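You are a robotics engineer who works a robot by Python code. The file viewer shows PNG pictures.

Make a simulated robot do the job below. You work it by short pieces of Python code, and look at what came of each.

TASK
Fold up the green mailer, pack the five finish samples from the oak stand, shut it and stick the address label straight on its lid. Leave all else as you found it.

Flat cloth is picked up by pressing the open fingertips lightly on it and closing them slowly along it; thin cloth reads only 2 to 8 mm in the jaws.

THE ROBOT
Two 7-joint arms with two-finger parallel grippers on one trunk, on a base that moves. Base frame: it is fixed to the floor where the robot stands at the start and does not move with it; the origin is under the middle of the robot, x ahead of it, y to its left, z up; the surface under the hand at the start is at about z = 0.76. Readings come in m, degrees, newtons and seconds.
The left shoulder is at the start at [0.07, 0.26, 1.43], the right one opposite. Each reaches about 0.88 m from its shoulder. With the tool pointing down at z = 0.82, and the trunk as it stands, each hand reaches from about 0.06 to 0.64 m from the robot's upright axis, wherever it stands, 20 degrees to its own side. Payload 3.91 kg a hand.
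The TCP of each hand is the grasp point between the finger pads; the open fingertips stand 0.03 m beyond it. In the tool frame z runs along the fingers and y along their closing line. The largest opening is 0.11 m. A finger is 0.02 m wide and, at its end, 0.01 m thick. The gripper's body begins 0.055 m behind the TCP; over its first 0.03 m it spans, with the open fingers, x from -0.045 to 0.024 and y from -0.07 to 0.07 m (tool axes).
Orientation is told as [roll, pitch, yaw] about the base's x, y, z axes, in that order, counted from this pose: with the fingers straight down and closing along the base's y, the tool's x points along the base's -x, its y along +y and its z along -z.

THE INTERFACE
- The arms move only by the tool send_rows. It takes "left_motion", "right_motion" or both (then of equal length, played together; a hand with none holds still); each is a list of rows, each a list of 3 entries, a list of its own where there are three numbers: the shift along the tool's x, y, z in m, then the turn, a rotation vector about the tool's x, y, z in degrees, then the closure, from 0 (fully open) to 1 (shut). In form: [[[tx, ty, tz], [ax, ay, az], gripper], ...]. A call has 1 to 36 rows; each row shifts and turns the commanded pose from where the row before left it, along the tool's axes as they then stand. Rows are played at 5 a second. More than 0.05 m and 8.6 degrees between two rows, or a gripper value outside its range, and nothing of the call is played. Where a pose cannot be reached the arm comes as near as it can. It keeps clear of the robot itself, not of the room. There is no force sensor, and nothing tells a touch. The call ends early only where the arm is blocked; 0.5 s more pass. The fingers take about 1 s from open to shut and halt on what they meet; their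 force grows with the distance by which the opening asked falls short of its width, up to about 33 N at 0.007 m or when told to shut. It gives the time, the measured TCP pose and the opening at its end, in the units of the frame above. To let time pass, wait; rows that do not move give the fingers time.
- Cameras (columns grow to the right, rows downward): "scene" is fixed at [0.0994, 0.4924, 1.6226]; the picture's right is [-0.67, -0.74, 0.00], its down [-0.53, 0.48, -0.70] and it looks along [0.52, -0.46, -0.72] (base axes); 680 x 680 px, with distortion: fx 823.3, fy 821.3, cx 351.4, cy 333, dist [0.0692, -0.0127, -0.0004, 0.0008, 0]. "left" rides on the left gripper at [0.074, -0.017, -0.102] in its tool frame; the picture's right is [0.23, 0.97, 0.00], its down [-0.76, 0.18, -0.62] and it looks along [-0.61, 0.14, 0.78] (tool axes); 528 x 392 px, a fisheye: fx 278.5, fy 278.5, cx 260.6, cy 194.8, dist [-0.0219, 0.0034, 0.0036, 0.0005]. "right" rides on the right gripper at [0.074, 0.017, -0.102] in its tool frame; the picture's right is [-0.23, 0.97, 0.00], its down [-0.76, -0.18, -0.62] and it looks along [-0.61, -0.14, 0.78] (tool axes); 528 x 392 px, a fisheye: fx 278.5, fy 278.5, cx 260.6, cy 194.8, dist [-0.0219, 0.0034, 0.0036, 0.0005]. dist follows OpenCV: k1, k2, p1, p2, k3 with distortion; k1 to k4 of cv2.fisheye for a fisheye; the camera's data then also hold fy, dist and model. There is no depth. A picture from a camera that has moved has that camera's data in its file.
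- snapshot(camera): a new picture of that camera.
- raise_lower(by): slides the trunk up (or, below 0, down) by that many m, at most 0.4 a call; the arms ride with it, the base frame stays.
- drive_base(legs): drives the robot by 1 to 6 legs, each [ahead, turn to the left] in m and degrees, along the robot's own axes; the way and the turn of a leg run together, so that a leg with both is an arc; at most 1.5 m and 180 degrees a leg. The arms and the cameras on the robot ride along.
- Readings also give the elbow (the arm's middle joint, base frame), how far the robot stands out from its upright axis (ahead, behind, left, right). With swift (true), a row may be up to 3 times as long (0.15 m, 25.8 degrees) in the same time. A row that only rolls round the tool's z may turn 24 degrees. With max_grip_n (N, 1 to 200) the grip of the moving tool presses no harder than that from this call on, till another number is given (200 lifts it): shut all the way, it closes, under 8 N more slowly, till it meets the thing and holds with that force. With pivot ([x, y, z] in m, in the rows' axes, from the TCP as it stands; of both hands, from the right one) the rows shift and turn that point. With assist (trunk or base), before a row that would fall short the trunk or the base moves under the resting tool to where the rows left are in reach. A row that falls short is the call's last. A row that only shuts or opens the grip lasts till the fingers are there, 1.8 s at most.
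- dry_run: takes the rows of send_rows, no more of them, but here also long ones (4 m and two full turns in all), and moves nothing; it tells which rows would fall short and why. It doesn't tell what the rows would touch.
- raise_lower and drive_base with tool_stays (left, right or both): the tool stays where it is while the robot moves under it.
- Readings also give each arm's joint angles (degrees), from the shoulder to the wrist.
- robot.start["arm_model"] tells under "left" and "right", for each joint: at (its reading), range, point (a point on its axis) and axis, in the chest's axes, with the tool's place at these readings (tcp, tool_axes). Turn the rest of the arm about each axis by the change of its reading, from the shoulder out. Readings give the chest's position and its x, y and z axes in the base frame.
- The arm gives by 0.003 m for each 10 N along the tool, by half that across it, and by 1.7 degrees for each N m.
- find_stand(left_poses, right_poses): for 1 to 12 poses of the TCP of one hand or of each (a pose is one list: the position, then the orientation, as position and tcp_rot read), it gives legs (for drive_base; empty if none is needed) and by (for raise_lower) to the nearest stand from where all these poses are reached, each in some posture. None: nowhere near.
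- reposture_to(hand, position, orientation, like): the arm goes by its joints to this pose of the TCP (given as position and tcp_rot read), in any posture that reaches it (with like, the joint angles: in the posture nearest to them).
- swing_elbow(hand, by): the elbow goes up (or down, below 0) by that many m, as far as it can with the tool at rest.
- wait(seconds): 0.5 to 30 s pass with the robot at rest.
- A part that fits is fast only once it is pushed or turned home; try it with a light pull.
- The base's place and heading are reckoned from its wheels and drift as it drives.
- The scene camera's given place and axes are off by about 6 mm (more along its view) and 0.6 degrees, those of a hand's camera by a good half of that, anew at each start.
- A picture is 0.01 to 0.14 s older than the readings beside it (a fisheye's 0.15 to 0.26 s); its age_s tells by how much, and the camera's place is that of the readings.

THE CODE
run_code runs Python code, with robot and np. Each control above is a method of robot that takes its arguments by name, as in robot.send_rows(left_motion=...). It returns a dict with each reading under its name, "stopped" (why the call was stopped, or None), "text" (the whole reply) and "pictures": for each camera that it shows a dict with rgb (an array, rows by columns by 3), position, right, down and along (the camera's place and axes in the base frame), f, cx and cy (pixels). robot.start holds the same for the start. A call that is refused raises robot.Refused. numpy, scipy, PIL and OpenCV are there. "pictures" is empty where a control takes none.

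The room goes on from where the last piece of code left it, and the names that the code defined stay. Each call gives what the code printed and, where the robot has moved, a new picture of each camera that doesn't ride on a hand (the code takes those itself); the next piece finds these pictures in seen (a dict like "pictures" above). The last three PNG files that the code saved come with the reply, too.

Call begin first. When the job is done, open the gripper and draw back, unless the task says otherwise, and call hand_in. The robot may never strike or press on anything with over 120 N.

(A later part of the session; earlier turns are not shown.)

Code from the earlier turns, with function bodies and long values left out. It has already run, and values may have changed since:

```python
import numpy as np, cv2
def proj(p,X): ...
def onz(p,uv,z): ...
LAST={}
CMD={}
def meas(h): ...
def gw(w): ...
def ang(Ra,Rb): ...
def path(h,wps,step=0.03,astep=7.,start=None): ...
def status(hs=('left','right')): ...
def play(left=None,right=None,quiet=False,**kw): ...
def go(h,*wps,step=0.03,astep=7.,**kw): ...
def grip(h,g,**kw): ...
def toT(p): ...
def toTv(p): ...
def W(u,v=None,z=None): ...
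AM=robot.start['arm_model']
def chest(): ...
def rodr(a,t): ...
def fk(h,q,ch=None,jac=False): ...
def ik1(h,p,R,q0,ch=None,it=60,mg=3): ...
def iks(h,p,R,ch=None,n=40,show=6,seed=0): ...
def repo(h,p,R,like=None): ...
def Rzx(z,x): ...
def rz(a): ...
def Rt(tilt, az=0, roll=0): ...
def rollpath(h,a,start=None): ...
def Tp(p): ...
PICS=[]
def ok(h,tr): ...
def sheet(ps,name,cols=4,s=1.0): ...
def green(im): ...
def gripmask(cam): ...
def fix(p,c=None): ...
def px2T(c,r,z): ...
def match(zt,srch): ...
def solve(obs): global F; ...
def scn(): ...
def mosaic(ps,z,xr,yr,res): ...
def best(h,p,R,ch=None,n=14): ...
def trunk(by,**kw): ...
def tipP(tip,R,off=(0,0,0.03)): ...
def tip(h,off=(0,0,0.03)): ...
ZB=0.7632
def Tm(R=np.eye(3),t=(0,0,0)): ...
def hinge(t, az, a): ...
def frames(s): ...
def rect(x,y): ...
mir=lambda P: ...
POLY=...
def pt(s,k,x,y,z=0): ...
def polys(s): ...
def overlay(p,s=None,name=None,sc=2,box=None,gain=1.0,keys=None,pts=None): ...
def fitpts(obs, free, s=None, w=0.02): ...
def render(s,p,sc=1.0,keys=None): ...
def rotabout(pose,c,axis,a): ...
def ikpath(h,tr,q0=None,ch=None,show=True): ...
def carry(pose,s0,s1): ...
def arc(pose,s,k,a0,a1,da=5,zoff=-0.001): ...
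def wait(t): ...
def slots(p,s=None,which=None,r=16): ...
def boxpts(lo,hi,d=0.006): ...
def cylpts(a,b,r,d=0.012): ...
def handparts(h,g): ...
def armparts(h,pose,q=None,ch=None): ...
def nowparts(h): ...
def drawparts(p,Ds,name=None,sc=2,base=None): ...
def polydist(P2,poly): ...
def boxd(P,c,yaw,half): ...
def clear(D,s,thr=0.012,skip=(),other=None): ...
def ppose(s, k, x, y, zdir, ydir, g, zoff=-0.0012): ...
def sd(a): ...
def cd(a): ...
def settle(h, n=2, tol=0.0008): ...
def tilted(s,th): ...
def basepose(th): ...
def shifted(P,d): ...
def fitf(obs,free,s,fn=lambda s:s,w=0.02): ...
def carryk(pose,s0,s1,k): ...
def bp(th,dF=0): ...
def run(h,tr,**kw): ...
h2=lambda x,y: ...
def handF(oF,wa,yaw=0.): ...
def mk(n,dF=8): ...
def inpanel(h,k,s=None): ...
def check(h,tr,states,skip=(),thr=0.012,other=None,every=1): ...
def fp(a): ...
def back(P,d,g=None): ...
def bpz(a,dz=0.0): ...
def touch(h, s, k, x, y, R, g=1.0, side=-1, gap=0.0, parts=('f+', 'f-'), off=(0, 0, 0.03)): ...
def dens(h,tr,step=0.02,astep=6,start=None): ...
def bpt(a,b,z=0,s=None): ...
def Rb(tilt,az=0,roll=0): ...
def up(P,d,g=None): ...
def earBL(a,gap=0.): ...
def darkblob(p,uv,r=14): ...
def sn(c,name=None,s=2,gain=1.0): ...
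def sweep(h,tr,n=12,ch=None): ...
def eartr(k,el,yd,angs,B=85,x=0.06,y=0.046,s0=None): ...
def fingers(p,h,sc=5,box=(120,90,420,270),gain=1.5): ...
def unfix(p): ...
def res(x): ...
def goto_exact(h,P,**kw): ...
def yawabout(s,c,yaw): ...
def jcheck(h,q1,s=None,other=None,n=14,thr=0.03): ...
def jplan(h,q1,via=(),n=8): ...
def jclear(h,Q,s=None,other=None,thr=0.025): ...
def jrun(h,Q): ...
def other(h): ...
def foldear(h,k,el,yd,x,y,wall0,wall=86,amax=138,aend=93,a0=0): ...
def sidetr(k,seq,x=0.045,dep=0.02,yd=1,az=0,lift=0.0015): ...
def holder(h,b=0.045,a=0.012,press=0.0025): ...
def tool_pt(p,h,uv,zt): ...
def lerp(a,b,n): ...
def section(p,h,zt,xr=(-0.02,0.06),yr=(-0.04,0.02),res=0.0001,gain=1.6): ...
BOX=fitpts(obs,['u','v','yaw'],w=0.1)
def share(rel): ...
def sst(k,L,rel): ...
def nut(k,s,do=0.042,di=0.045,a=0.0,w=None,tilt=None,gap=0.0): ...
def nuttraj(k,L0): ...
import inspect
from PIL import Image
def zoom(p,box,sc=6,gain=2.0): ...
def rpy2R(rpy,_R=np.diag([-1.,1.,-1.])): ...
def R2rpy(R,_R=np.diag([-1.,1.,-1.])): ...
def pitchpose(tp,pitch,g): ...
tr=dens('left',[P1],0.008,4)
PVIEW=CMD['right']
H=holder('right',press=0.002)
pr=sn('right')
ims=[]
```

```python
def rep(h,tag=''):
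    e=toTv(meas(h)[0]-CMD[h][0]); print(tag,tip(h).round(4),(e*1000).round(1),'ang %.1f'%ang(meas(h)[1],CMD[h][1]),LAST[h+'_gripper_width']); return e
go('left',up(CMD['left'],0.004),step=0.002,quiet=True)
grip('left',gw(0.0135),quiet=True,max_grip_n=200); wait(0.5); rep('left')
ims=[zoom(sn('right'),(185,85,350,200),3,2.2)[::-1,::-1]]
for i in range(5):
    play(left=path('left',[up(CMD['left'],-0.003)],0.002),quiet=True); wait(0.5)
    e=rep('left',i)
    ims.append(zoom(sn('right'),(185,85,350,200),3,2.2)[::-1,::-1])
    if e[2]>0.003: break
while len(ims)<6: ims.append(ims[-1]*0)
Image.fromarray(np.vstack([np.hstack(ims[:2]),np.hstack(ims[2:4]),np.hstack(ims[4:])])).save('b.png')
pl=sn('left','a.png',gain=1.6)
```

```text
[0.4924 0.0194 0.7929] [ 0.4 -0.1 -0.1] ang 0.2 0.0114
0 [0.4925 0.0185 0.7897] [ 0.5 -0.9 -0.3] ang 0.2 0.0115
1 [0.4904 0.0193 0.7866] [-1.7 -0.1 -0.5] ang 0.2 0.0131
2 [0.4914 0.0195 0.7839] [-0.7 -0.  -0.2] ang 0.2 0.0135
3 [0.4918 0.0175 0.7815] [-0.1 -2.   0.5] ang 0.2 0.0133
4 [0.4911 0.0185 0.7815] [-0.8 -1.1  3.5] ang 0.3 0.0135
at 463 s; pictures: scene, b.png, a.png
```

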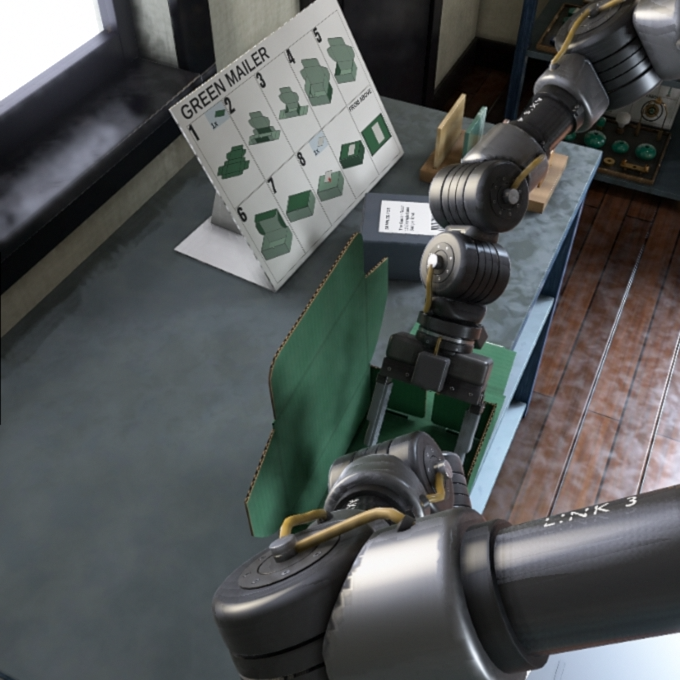

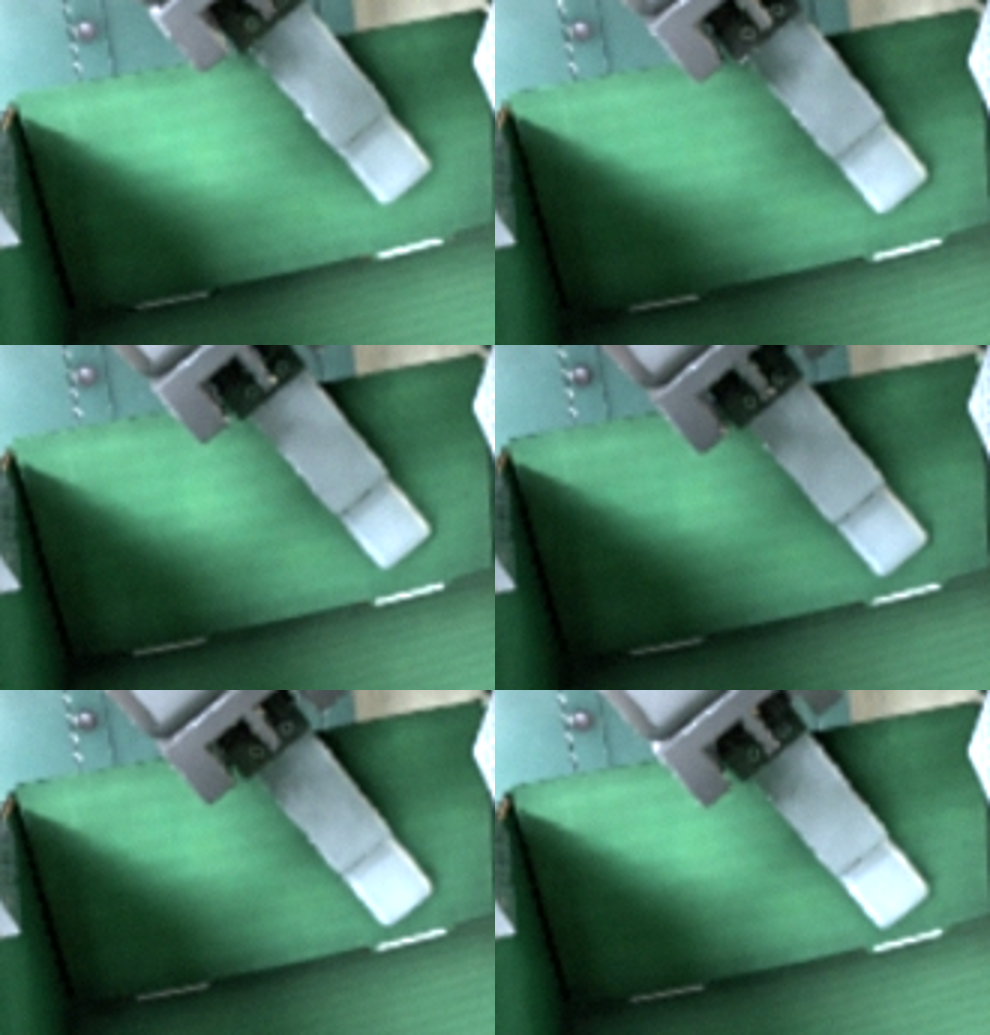

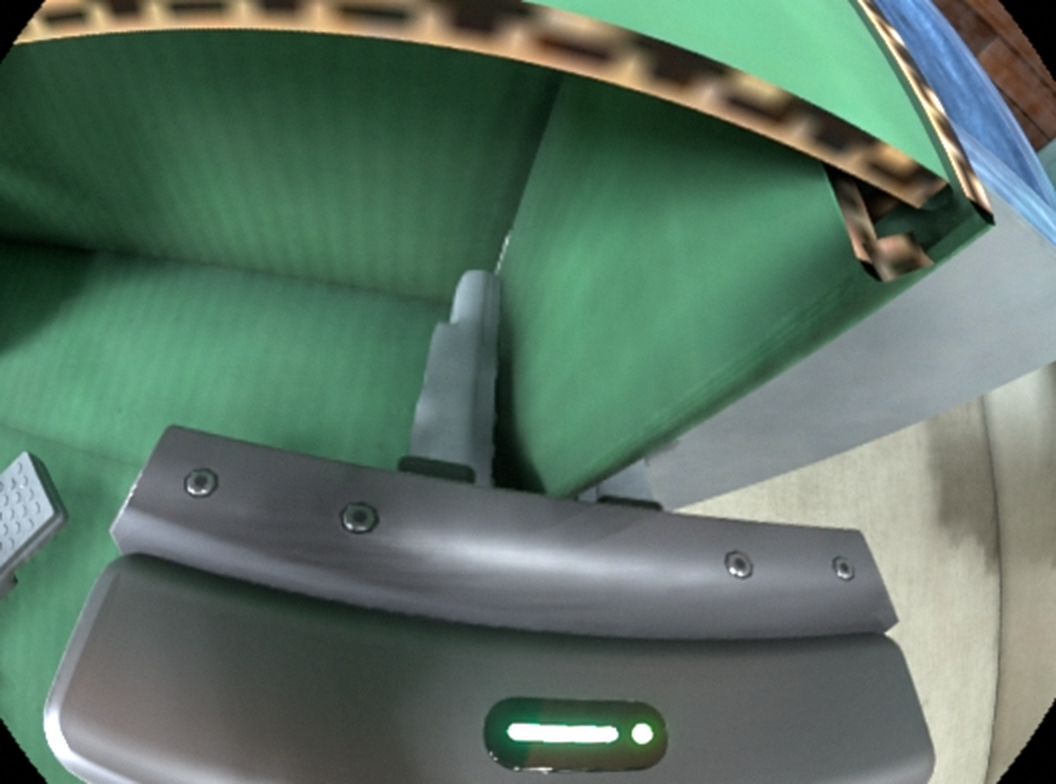

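```python
Z=lambda: zoom(sn('right'),(185,85,350,200),3,2.2)[::-1,::-1]
ims=[Z()]
grip('left',1.0,quiet=True); wait(0.5); rep('left','sq'); ims.append(Z()); pl=sn('left','a.png',gain=1.6)
play(left=path('left',[up(CMD['left'],-0.003)],0.002),quiet=True); wait(0.5); rep('left','dn'); ims.append(Z())
grip('left',gw(0.016),quiet=True); wait(0.8); rep('left','op'); ims.append(Z())
Image.fromarray(np.vstack([np.hstack(ims[:2]),np.hstack(ims[2:4])])).save('b.png')
pl=sn('left','c.png',gain=1.6)
```

```text
sq [0.4912 0.0181 0.7814] [-0.5 -1.3  3.5] ang 0.6 0.0086
dn [0.4913 0.0181 0.7814] [-0.5 -1.3  6.5] ang 0.5 0.0086
op [0.4906 0.0172 0.7798] [-1.  -2.1  5. ] ang 1.0 0.016
at 468 s; pictures: scene, a.png, b.png, c.png
```

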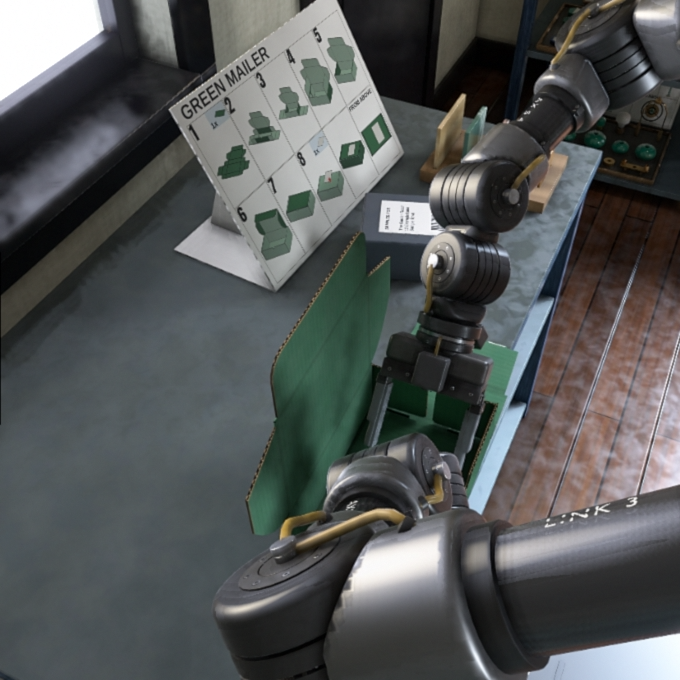

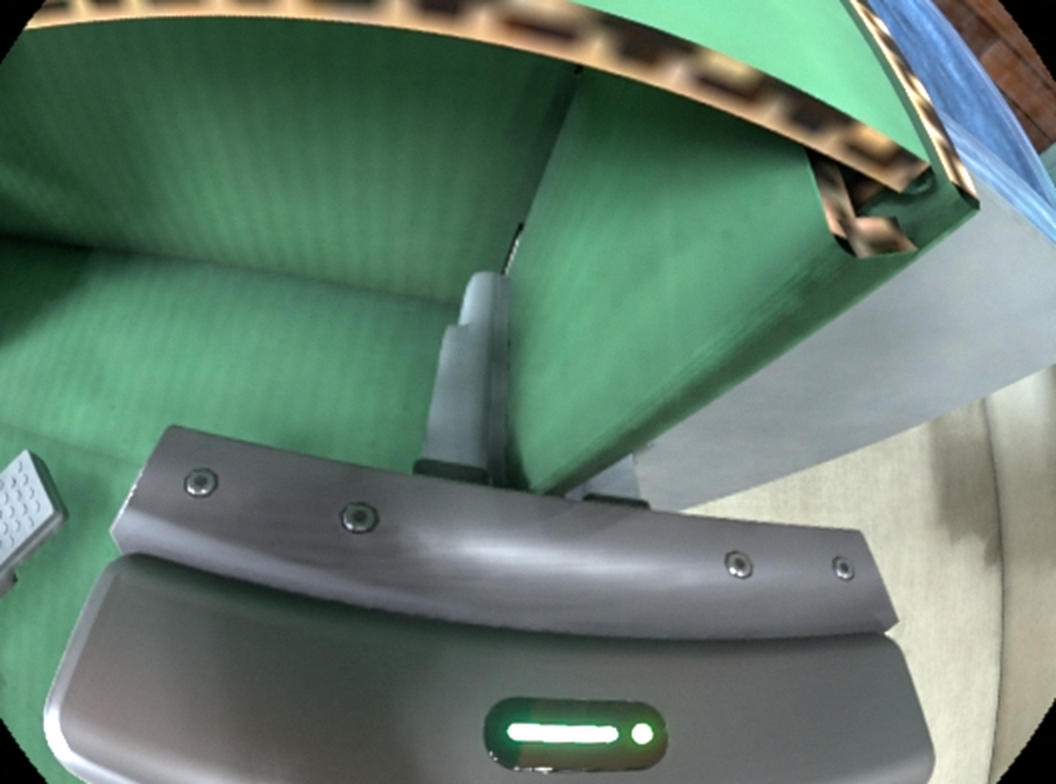

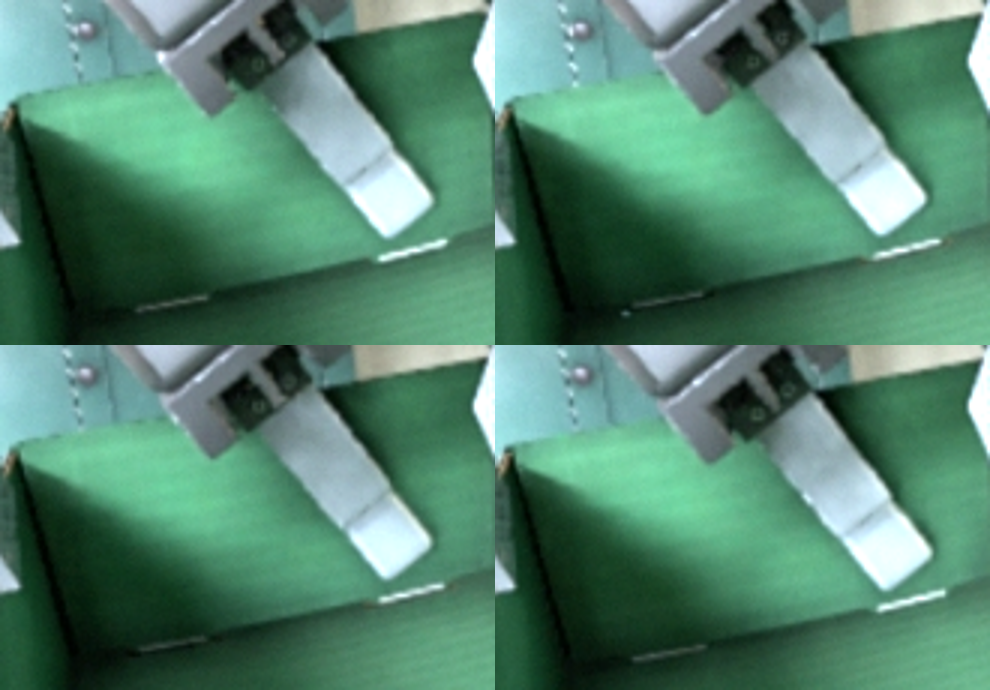

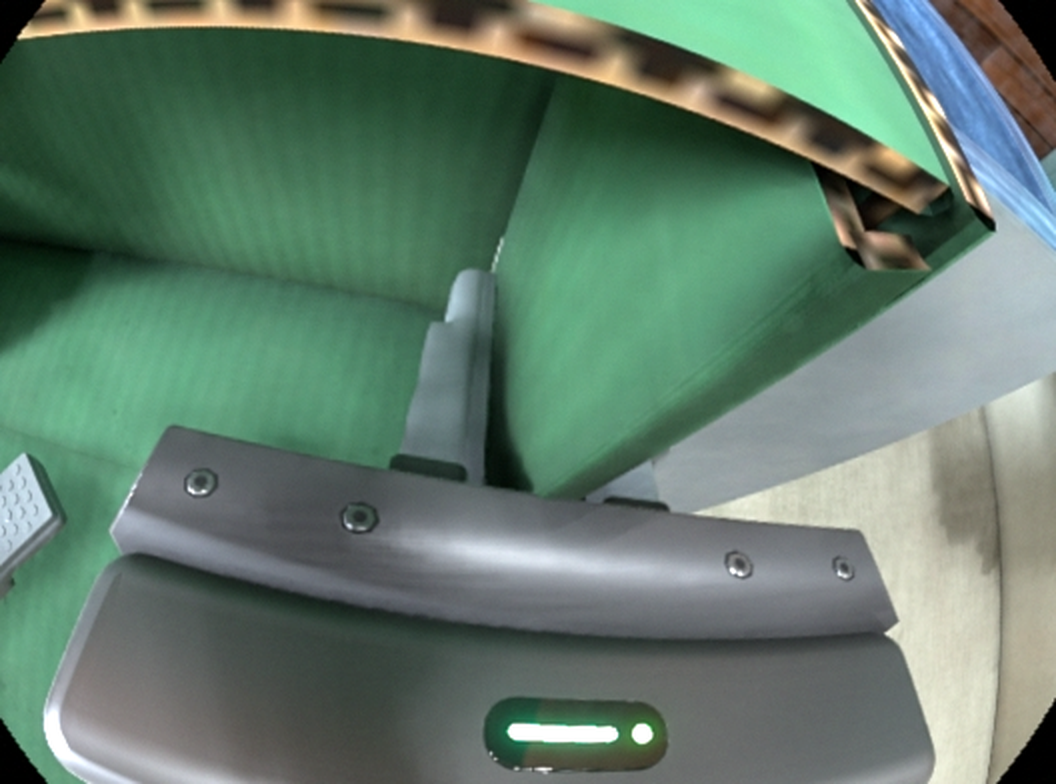

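```python
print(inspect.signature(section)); print({k:np.round(v,4).tolist() for k,v in POLY.items() if k in('L','L1','L2','FL','F','DL','tuck','lid')})
Lp=[q for q in PICS if q['cam']=='left'][-2:]
def planeview(p,o,ex,ey,xr,yr,res=0.0001,gain=1.6,grid=0.005):
    xs=np.arange(xr[0],xr[1],res); ys=np.arange(yr[1],yr[0],-res); X,Y=np.meshgrid(xs,ys)
    P=np.array(o)+X.reshape(-1,1)*np.array(ex)+Y.reshape(-1,1)*np.array(ey)
    uv=proj(p,P).astype(np.float32).reshape(len(ys),len(xs),2)
    im=np.clip(cv2.remap(p['rgb'],uv[...,0],uv[...,1],cv2.INTER_CUBIC)*float(gain),0,255).astype(np.uint8)
    if grid:
        ov=im.copy()
        for x in np.arange(np.ceil(xr[0]/grid)*grid,xr[1],grid):
            c=int(round((x-xr[0])/res)); cv2.line(ov,(c,0),(c,im.shape[0]),(255,255,0),1); cv2.putText(im,'%.0f'%(x*1000),(c+2,12),0,0.4,(255,255,0),1)
        for y in np.arange(np.ceil(yr[0]/grid)*grid,yr[1],grid):
            r=int(round((yr[1]-y)/res)); cv2.line(ov,(0,r),(im.shape[1],r),(255,255,0),1); cv2.putText(im,'%.0f'%(y*1000),(2,r-2),0,0.4,(255,255,0),1)
        im=cv2.addWeighted(im,0.8,ov,0.2,0)
    return im
Tb=frames(BOX)['base']
Image.fromarray(np.hstack([planeview(q,bpt(-0.0755,0,0),-Tb[:3,1],[0,0,1],(-0.14,-0.105),(0.055,0.095),0.00006) for q in Lp])).save('a.png')
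Image.fromarray(np.hstack([zoom(q,(380,50,510,160),5,1.6) for q in Lp])).save('b.png')
print([q['position'] for q in Lp])
```

```text
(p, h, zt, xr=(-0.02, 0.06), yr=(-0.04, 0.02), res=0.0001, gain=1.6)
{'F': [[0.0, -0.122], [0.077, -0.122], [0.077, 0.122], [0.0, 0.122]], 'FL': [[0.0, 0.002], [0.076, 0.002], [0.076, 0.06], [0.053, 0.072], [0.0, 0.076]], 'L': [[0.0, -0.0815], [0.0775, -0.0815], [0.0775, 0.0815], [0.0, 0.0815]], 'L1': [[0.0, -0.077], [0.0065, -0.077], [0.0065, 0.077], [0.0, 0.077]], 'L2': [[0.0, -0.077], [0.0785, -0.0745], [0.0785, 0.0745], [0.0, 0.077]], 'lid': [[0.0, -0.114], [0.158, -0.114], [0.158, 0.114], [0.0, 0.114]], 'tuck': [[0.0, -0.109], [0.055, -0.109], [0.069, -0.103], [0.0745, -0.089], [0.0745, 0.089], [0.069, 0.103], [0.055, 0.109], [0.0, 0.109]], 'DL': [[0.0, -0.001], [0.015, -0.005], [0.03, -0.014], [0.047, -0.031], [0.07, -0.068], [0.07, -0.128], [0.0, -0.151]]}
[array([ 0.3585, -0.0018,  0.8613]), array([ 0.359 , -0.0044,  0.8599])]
at 468 s; pictures: a.png, b.png
```

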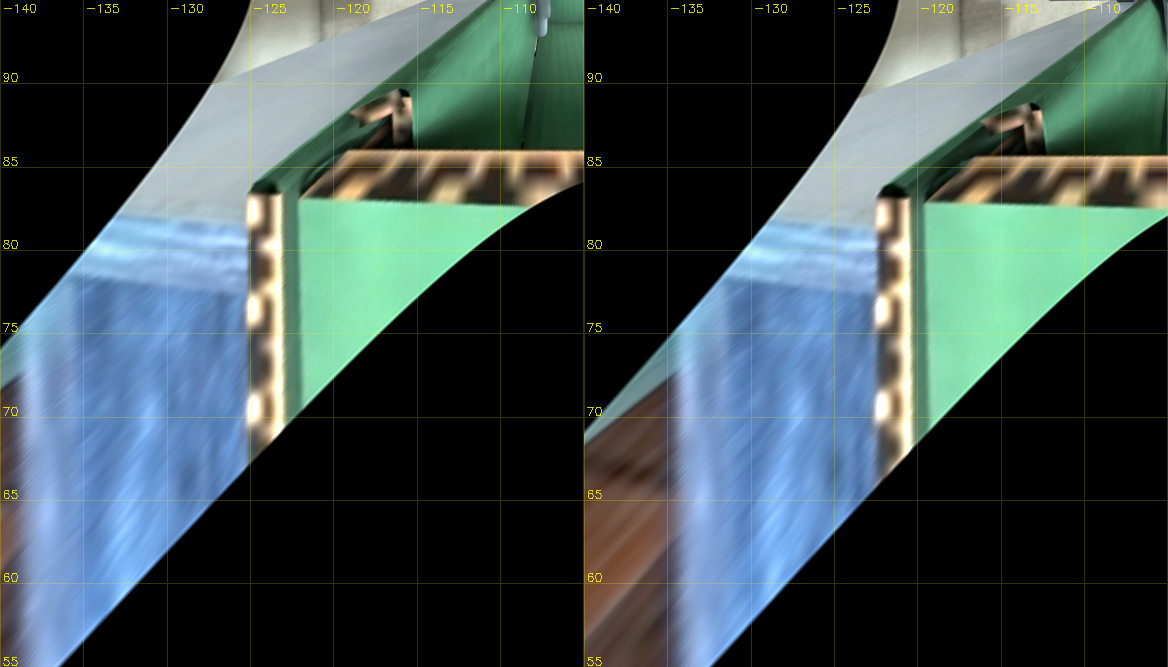

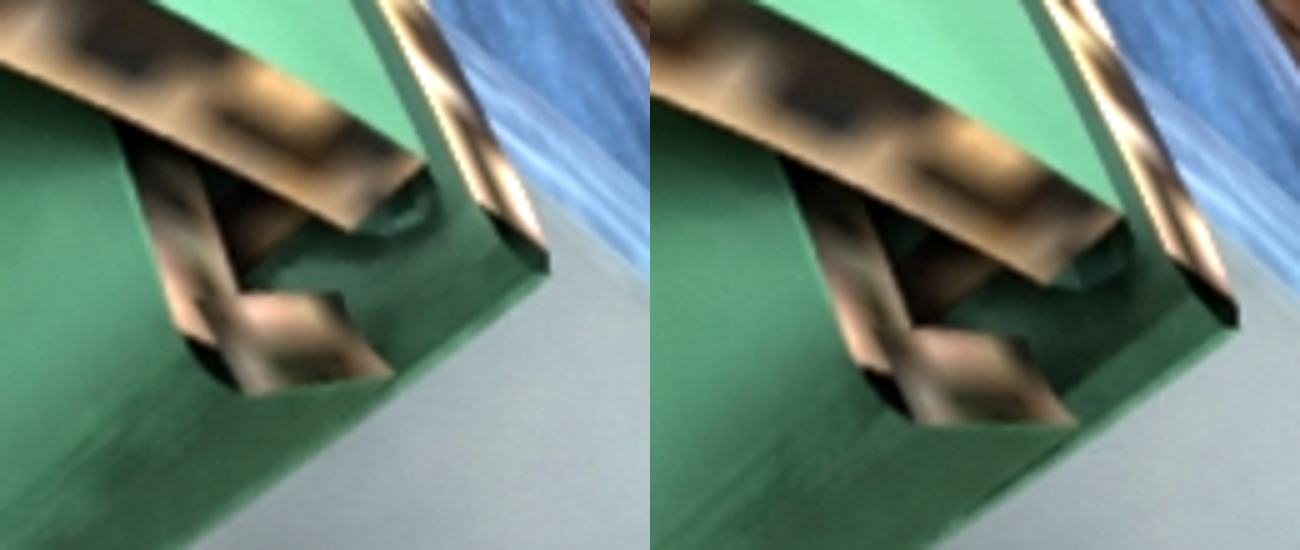

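```python
go('left',up(CMD['left'],0.004),step=0.002,quiet=True)
grip('left',1.0,quiet=True,max_grip_n=200); wait(0.5); rep('left','sq'); ims=[Z()]; Ls=[sn('left')]
go('left',up(CMD['left'],-0.006),step=0.002,quiet=True); rep('left','dn')
for f in (8,4,2):
    play(left=[CMD['left']]*3,quiet=True,max_grip_n=f); wait(0.5); rep('left',f); ims.append(Z()); Ls.append(sn('left'))
Image.fromarray(np.vstack([np.hstack(ims[:2]),np.hstack(ims[2:4])])).save('b.png')
Image.fromarray(np.hstack([planeview(q,bpt(-0.0755,0,0),-Tb[:3,1],[0,0,1],(-0.128,-0.108),(0.078,0.095),0.00006) for q in Ls])).save('a.png')
```

```text
sq [0.4911 0.0186 0.7808] [-0.6 -0.9  1.9] ang 0.6 0.0087
dn [0.4911 0.0185 0.7808] [-0.7 -1.   7.9] ang 0.6 0.0087
8 [0.4913 0.0185 0.78  ] [-0.5 -1.   7.1] ang 0.5 0.0096
4 [0.492  0.0186 0.7786] [ 0.3 -1.   5.8] ang 0.7 0.0094
2 [0.492  0.0186 0.7784] [ 0.3 -1.   5.6] ang 0.7 0.0094
at 474 s; pictures: scene, b.png, a.png
```

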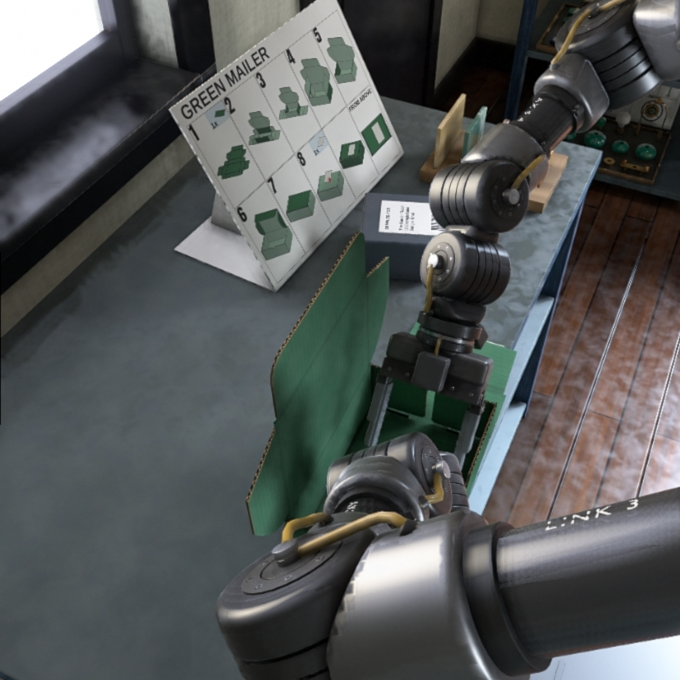

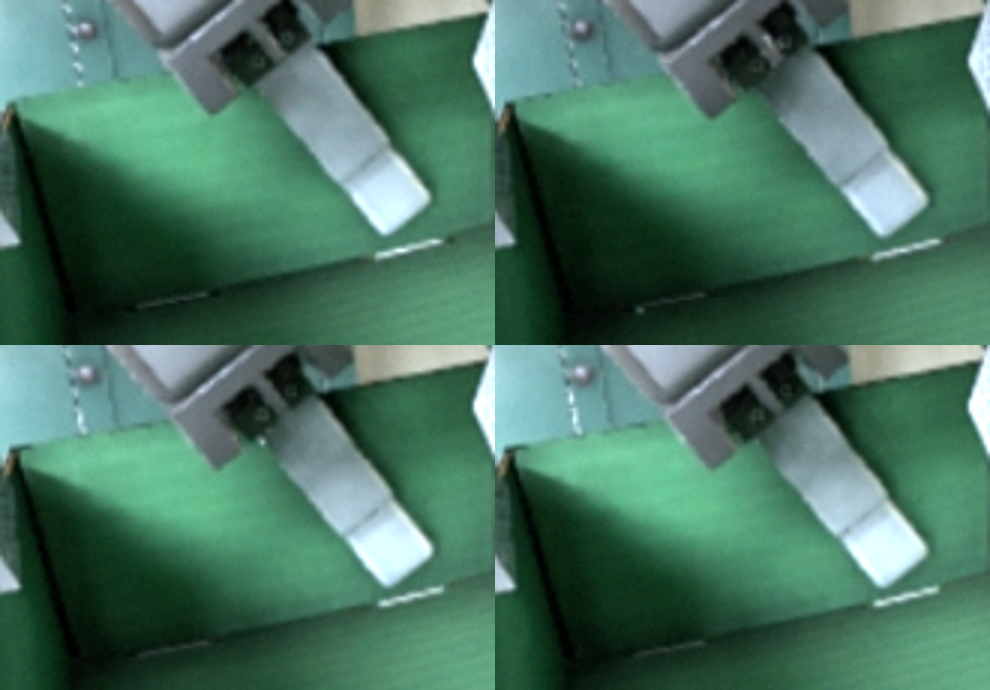

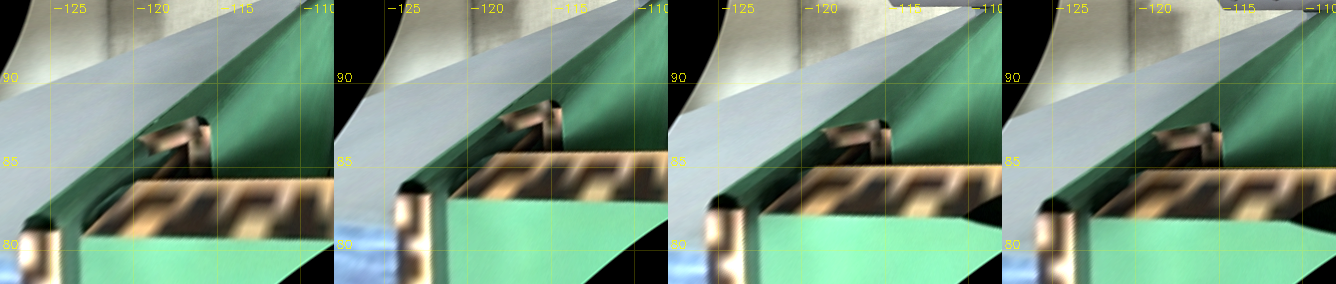

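```python
go('left',up(CMD['left'],-0.002),step=0.001,quiet=True); wait(0.5); rep('left','dn'); ims=[Z()]; Ls=[sn('left')]
grip('left',gw(0.02),quiet=True,max_grip_n=200); wait(0.6); rep('left','op'); ims.append(Z()); Ls.append(sn('left'))
go('left',up(CMD['left'],0.016),step=0.003,quiet=True); wait(0.5); rep('left','up'); ims.append(Z()); Ls.append(sn('left'))
grip('left',gw(0.04),quiet=True); wait(0.8); rep('left','op'); ims.append(Z()); Ls.append(sn('left','c.png',gain=1.6))
Image.fromarray(np.vstack([np.hstack(ims[:2]),np.hstack(ims[2:4])])).save('b.png')
```

```text
dn [0.4913 0.0192 0.7768] [-0.3 -0.4  6. ] ang 0.8 0.0094
op [0.4913 0.0186 0.7764] [-0.3 -0.7  5.6] ang 1.0 0.0195
up [0.4929 0.0189 0.7876] [ 0.9 -0.6  0.6] ang 0.1 0.0195
op [0.4931 0.019  0.7875] [ 1.1 -0.5  0.5] ang 0.1 0.0398
at 480 s; pictures: scene, c.png, b.png
```

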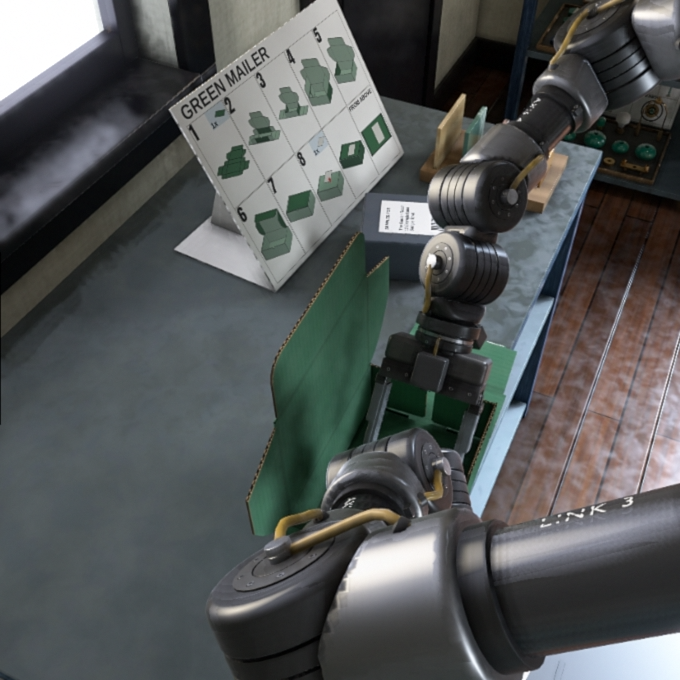

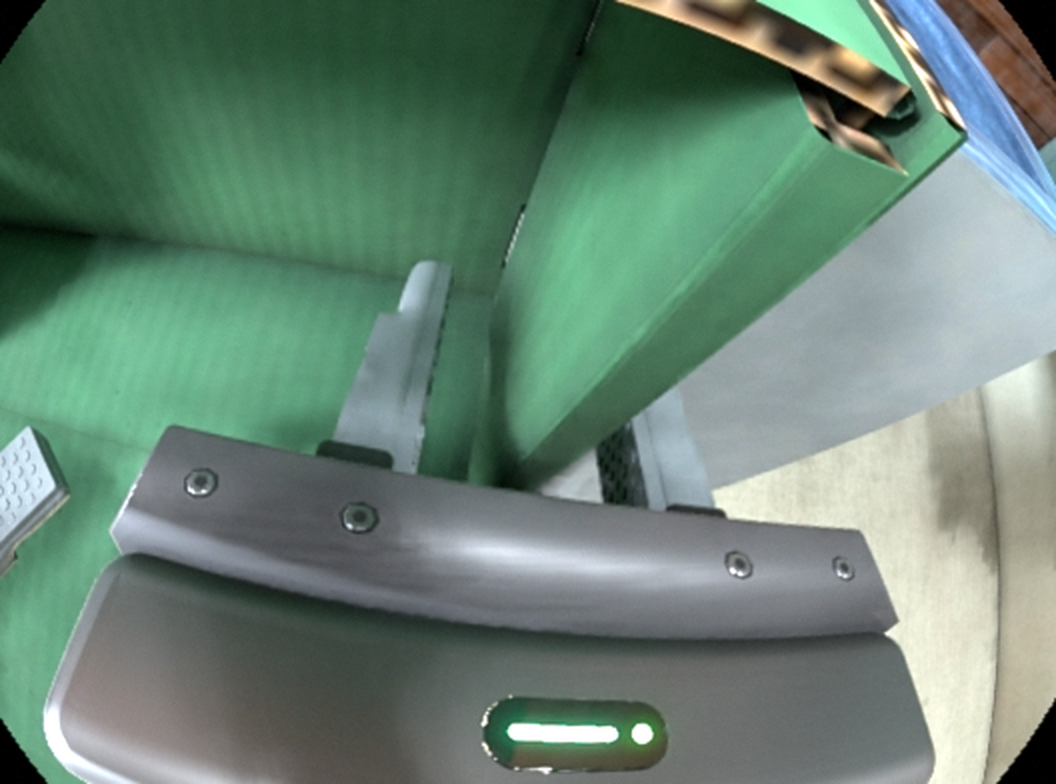

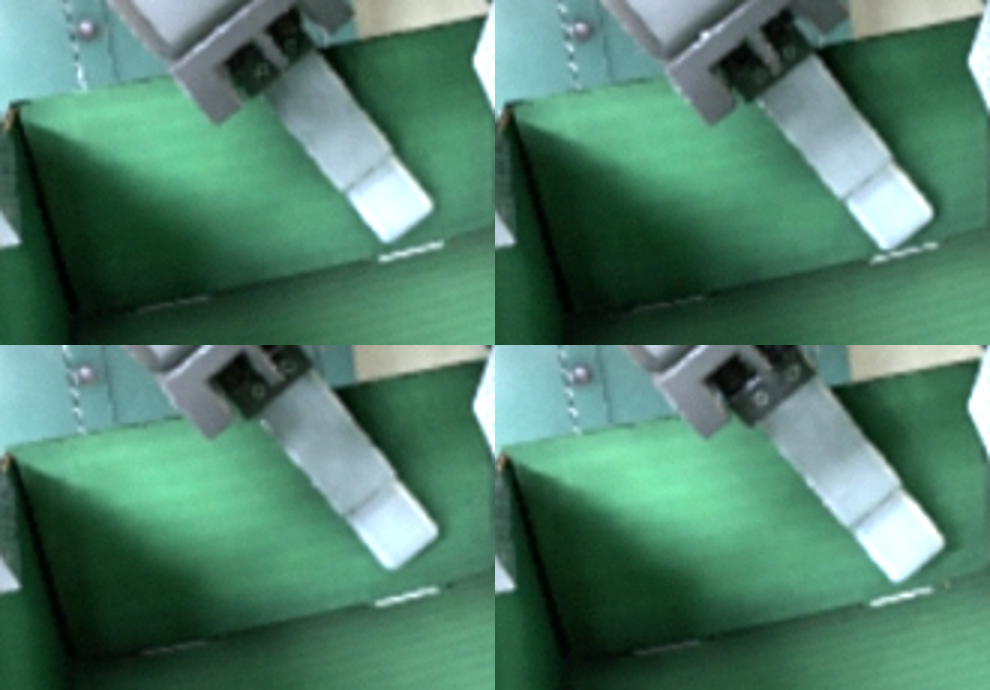

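```python
BOX.update(L=90,L1=90,L2=90)
P=CMD['left']
run('left',dens('left',[up(P,0.09)],0.02))
wait(0.5)
pl=sn('left'); pr=sn('right'); ps=sn('scene')
overlay(pl,BOX,'a.png',gain=1.6); overlay(pr,BOX,'b.png',gain=1.6); overlay(ps,BOX,'c.png',sc=3,box=(230,210,560,560))
```

```text
left meas [0.4749 0.0207 0.9025] err [-0.0021  0.0018 -0.0005] ang 0.1 w 0.0398 q [55.6, 28.3, -91.3, 108.8, -72.4, -63.6, 163.6] elb [0.3697 0.2606 1.1739]
at 482 s; pictures: scene, a.png, b.png, c.png
```

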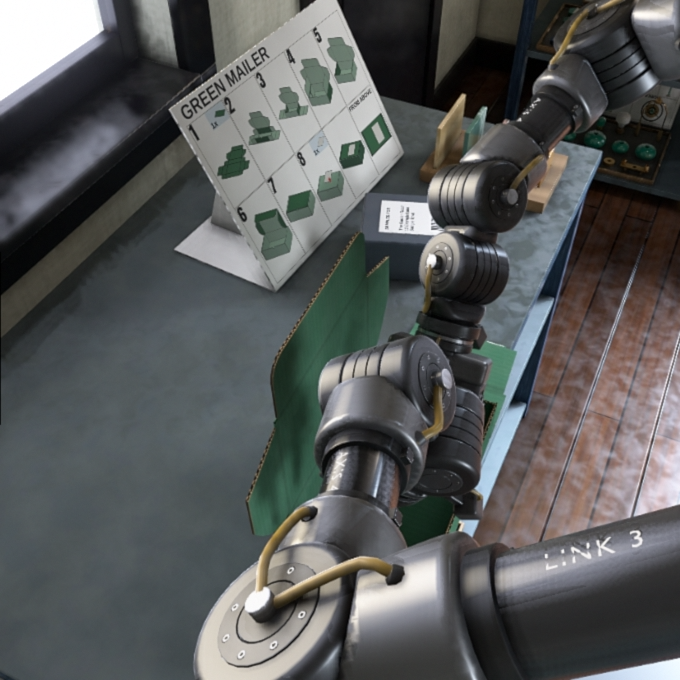

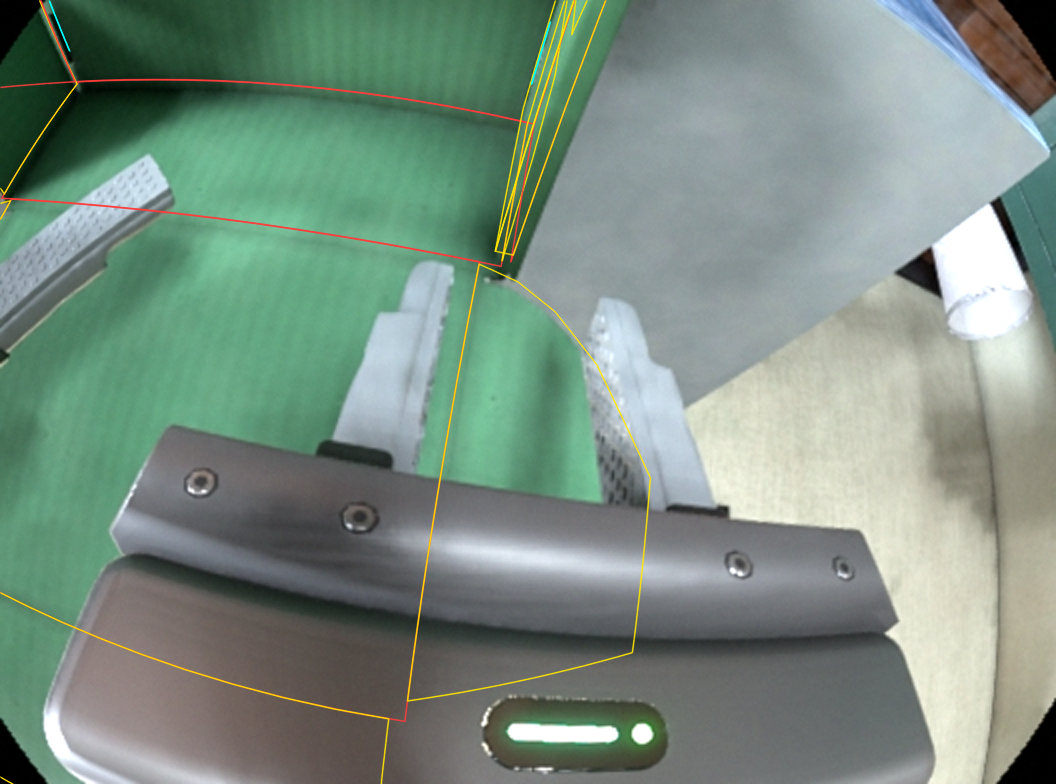

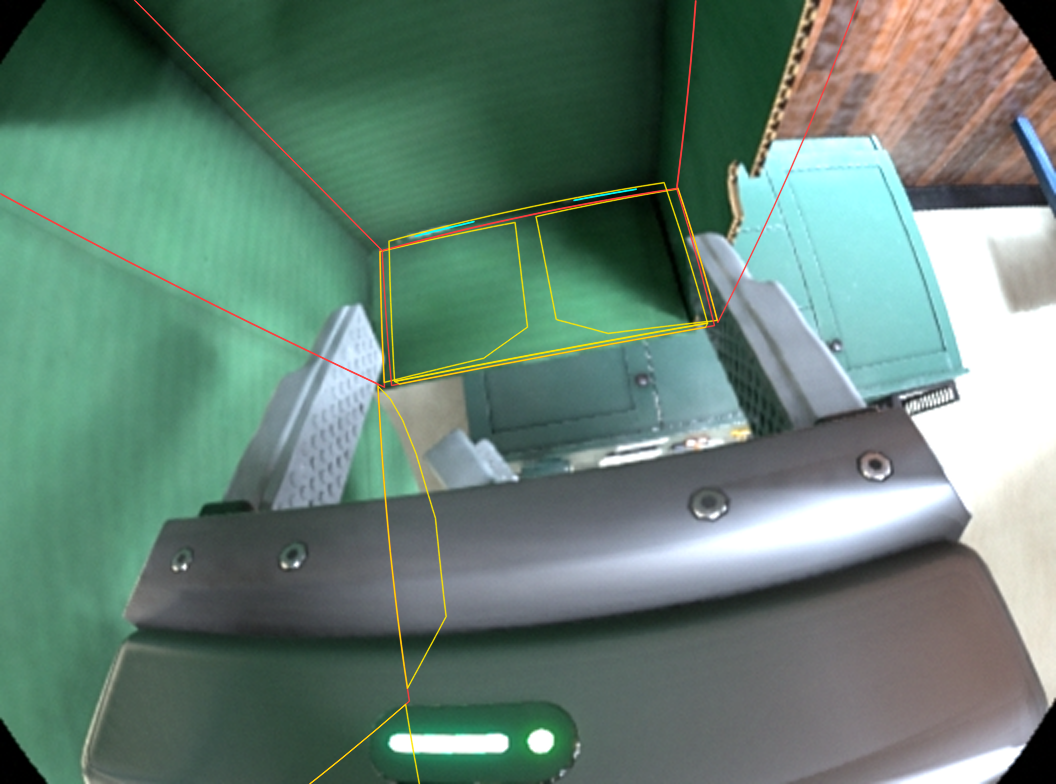

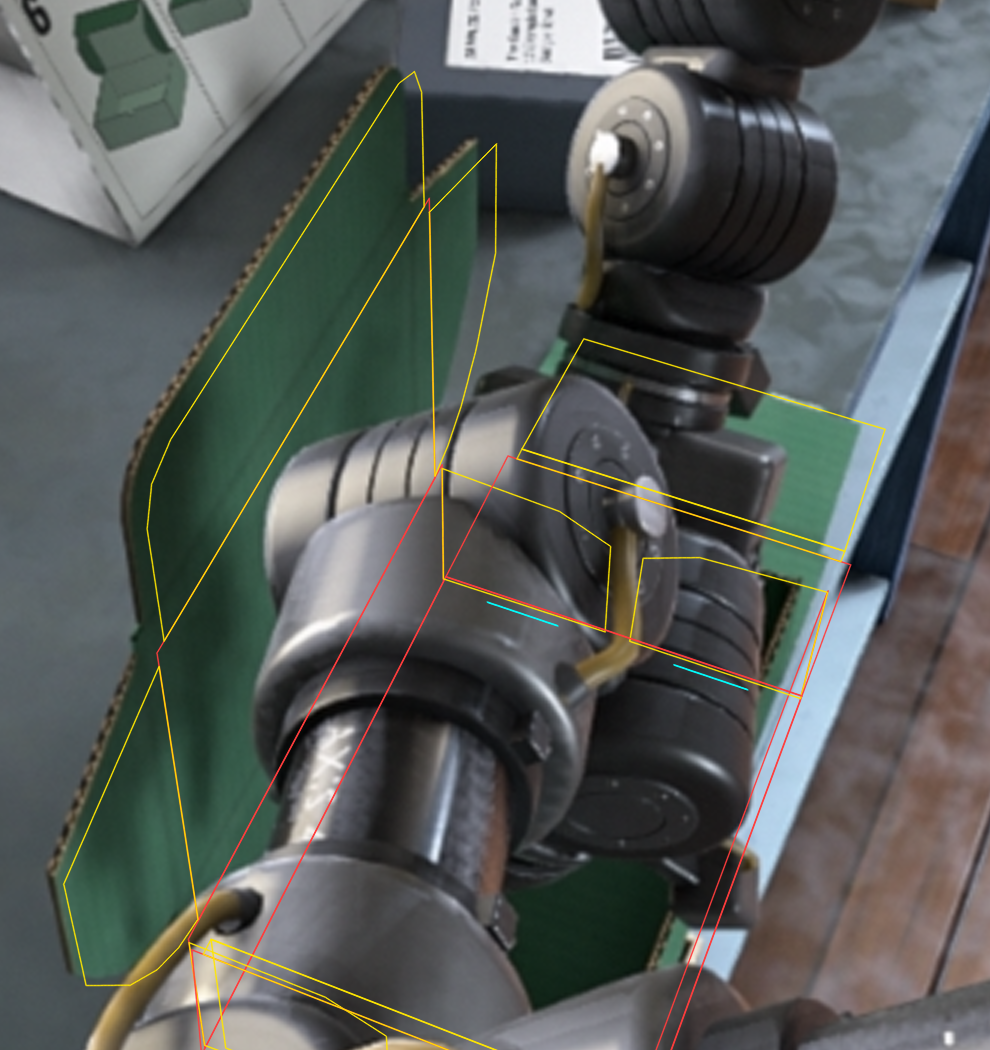

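```python
sc3=lambda x,y:np.array([230+(x+0.5)/3-0.5,210+(y+0.5)/3-0.5])
obs=[(ps,'R2',0.0785,-0.0745,sc3(856,424))]
print(pt(BOX,'R2',0.0785,-0.0745),pt(BOX,'R2',0.0785,0.0745), onz(ps,sc3(856,424),ZB))
print(onz(pl,h2(82,92),ZB), pt(BOX,'base',0.0815,-0.122))
print(onz(pr,h2(374,256),ZB), onz(pr,h2(655,197),ZB), pt(BOX,'base',0.0815,0.116),pt(BOX,'base',-0.0815,0.116))
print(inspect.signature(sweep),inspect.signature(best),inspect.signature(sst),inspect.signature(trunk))
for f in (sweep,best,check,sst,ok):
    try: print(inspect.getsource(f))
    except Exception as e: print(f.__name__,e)
```

```text
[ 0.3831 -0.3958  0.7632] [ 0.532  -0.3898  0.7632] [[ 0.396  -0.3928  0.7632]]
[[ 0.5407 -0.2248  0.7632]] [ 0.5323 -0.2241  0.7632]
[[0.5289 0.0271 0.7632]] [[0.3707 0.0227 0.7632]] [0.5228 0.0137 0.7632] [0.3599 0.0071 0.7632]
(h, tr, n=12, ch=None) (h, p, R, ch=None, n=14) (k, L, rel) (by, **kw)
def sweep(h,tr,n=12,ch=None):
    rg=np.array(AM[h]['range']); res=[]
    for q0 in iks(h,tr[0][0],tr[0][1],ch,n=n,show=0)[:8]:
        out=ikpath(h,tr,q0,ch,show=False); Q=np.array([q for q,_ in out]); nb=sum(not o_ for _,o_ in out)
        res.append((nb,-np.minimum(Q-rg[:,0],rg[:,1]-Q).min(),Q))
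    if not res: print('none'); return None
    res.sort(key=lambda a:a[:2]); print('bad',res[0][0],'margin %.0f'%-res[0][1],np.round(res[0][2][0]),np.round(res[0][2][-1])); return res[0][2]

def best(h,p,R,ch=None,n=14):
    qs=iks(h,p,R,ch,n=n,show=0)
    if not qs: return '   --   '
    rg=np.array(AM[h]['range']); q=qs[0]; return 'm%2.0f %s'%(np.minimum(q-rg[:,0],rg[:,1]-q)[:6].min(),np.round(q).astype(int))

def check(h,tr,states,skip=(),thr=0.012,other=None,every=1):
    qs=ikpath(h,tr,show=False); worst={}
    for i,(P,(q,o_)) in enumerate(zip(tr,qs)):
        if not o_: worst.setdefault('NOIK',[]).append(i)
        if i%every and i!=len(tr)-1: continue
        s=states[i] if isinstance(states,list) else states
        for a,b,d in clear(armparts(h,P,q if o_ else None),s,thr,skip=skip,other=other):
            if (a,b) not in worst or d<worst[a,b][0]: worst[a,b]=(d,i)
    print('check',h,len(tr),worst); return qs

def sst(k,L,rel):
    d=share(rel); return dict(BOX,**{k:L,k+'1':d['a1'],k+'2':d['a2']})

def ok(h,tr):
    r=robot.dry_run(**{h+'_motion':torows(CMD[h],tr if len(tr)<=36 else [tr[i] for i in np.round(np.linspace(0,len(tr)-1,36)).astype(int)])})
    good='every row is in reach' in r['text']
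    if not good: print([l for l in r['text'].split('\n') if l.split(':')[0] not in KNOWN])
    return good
at 482 s; pictures: none, as the robot has not moved
```

```python
BOX.update(u=0.4555,v=-0.101,yaw=3.0)
BOX0=dict(BOX)
def interp(seq,step=6):
    out=[seq[0]]
    for a,b in zip(seq[:-1],seq[1:]):
        a=np.array(a,float); b=np.array(b,float); n=int(np.ceil(max(abs(b-a).max(),abs((b-a).sum()))/step))
        out+=[tuple(a+(b-a)*i/n) for i in range(1,n+1)]
    return out
SEQ1=interp([(0,0),(0,166)]); SEQ2=interp([(0,166),(6,104),(45,77),(86,54),(55,78)],5)
for v in (-0.10,-0.14):
    BOX.update(u=0.445,v=v,yaw=-1)
    t1,s1=sidetr('R',SEQ1+SEQ2,yd=1,dep=0.025)
    print('v',v); Q=sweep('right',[back(t1[0],0.06)]+t1[::2])
    if Q is not None:
        w={}
        for P,s,q in list(zip(t1[::2],s1[::2],Q[1:]))[::2]:
            for a,b,d in clear(armparts('right',P,q),s,0.012,skip=[('f','R2')]): w[a,b]=min(w.get((a,b),99),d)
        print(w)
    ta,sa,tb,sb=nuttraj('R',49); pre=back(nut('R',sa[0],do=0.03,w=0.105,tilt=62,gap=0.006),0.05)
    Q=sweep('right',[pre]+ta+tb[::3])
    if Q is not None:
        w={}
        for P,s,q in zip([pre]+ta+tb[::3],[sa[0]]+sa+sb[::3],Q):
            for a,b,d in clear(armparts('right',P,q),s,0.03,skip=[('f','R2'),('f','R'),('f','R1')]): w[a,b]=min(w.get((a,b),99),d)
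        print(w)
BOX.update(BOX0)
```

```text
v -0.1
bad 0 margin 8 [-24. -12.  19.  63. -33.  48.  62.] [-29. -12. -18.  88.  12.  30. -56.]
{('f+', 'table'): 12, ('f-', 'table'): 12, ('f+', 'R'): 3}
bad 0 margin 3 [  66.   37. -136.   85.   20.   27.  144.] [  75.    7. -129.   88.  -40.  -12.  169.]
{('f-', 'table'): 28, ('f-', 'FR'): 4, ('f-', 'BR'): 4, ('f-', 'base'): 29, ('f+', 'FR'): 8, ('f+', 'BR'): 8}
v -0.14
bad 0 margin 8 [-23. -10.  26.  62. -42.  46.  60.] [-31. -12.  -9.  91.   2.  29. -57.]
{('f+', 'table'): 12, ('f-', 'table'): 12, ('f+', 'R'): 3}
none
at 482 s; pictures: none, as the robot has not moved
```

```python
print(np.array(AM['right']['range']).T)
def presspose(k,pitch=30,a=0.046,z=0.797,g=None,s=None):
    s=s or BOX; sg=1 if k=='L' else -1; p=pt(s,'base',a,sg*0.122,0); p[2]=z
    return pitchpose(p,pitch,gw(0.024) if g is None else g)
for v in (-0.06,-0.10,-0.14,-0.19):
    BOX.update(u=0.445,v=v,yaw=-1)
    ta,sa,tb,sb=nuttraj('R',49); pre=back(nut('R',sa[0],do=0.03,w=0.105,tilt=62,gap=0.006),0.05)
    print('v',v)
    for nm,P in (('pre',pre),('mid',ta[-1]),('end',tb[-1]),('press',presspose('R'))):
        qs=iks('right',P[0],P[1],n=30,show=0); rg=np.array(AM['right']['range'])
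        print('  ',nm,len(qs),[ (int(np.minimum(q-rg[:,0],rg[:,1]-q).min()),np.round(q).astype(int).tolist()) for q in qs[:2]])
BOX.update(BOX0)
```

```text
[[ -66.  -23. -147.    2.  -84. -115. -172.]
 [ 170.  147.  147.  144.   84.  115.  172.]]
v -0.06
   pre 4 [(44, [49, 40, -98, 87, -14, 23, 127]), (35, [29, 36, -56, 83, -48, 15, 108])]
   mid 3 [(35, [54, 26, -101, 88, -24, -2, 137]), (32, [33, 23, -61, 85, -52, -13, 118])]
   end 11 [(13, [9, -10, -25, 86, 4, -95, 23]), (12, [14, -11, -38, 78, 64, -96, -24])]
   press 15 [(35, [27, 12, -73, 89, -1, -76, 74]), (34, [40, 12, -84, 86, -38, -72, 121])]
v -0.1
   pre 4 [(45, [50, 44, -100, 86, -13, 27, 126]), (34, [29, 40, -56, 82, -49, 20, 106])]
   mid 3 [(37, [55, 31, -102, 90, -23, 1, 135]), (32, [33, 28, -61, 87, -52, -9, 117])]
   end 10 [(16, [10, -6, -32, 87, 44, -97, -11]), (16, [12, -6, -36, 84, 59, -98, -22])]
   press 14 [(41, [37, 18, -81, 91, -33, -72, 113]), (40, [42, 17, -88, 90, -40, -69, 126])]
v -0.14
   pre 3 [(43, [52, 47, -104, 84, -11, 32, 126]), (33, [29, 43, -56, 79, -51, 24, 104])]
   mid 3 [(37, [57, 35, -106, 91, -20, 4, 134]), (31, [33, 33, -60, 87, -52, -5, 116])]
   end 10 [(17, [6, -5, -20, 92, 21, -98, 1]), (13, [13, -3, -36, 85, 71, -101, -34])]
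   press 13 [(46, [41, 23, -86, 94, -35, -68, 119]), (44, [33, 24, -77, 95, -26, -71, 102])]
v -0.19
   pre 3 [(40, [54, 51, -107, 81, -10, 39, 125]), (30, [31, 46, -57, 75, -53, 31, 100])]
   mid 3 [(36, [59, 40, -110, 91, -18, 9, 132]), (31, [33, 38, -59, 87, -53, 0, 113])]
   end 11 [(16, [4, -6, -7, 95, 2, -99, 6]), (14, [51, 27, -84, 88, -69, -30, 142])]
   press 12 [(46, [42, 30, -88, 98, -31, -65, 117]), (45, [25, 29, -66, 98, -18, -68, 86])]
at 482 s; pictures: none, as the robot has not moved
```

```python
TGT=dict(BOX,u=0.445,v=-0.11,yaw=-1)
BOX.update(TGT); t1,s1=sidetr('R',SEQ1,yd=1,dep=0.025); BOX.update(BOX0)
pre=back(t1[0],0.07); pre[2]=gw(0.03)
q1,o=ik1('right',pre[0],pre[1],[-23,-10,22,62,-36,46,60]); print(o,q1.round())
run('right',dens('right',[[CMD['right'][0]+W(-0.04,-0.04,0.08),CMD['right'][1],gw(0.03)]],0.03))
Q=jplan('right',q1,via=[(0.33,-0.30,0.97),(0.27,-0.36,0.86)],n=8)
jclear('right',Q,other=other('right'))
for q in Q: print(q.round(),toT(fk('right',q)[0]).round(3))
```

```text
True [-25. -11.  21.  62. -37.  48.  60.]
right meas [ 0.4002 -0.1572  0.9591] err [-0.0006  0.0021  0.0011] ang 0.2 w 0.0296 q [61.8, 27.8, -95.8, 110.3, -39.5, -15.9, 61.8] elb [ 0.3817 -0.5631  1.2064]
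jclear {}
[ 52.  37. -83. 112. -45.  -5.  62.] [ 0.378 -0.204  0.962]
[ 38.  45. -68. 111. -49.   7.  61.] [ 0.354 -0.251  0.966]
[ 21.  50. -50. 109. -51.  20.  61.] [ 0.331 -0.297  0.97 ]
[  0.  45. -33. 101. -51.  29.  61.] [ 0.31  -0.32   0.933]
[-18.  35. -16.  92. -48.  38.  61.] [ 0.288 -0.342  0.893]
[-29.  17.  -1.  83. -44.  44.  60.] [ 0.272 -0.36   0.852]
[-29.  -0.  11.  73. -40.  47.  60.] [ 0.281 -0.361  0.807]
[-25. -11.  21.  62. -37.  48.  60.] [ 0.29  -0.361  0.763]
at 484 s; pictures: scene
```

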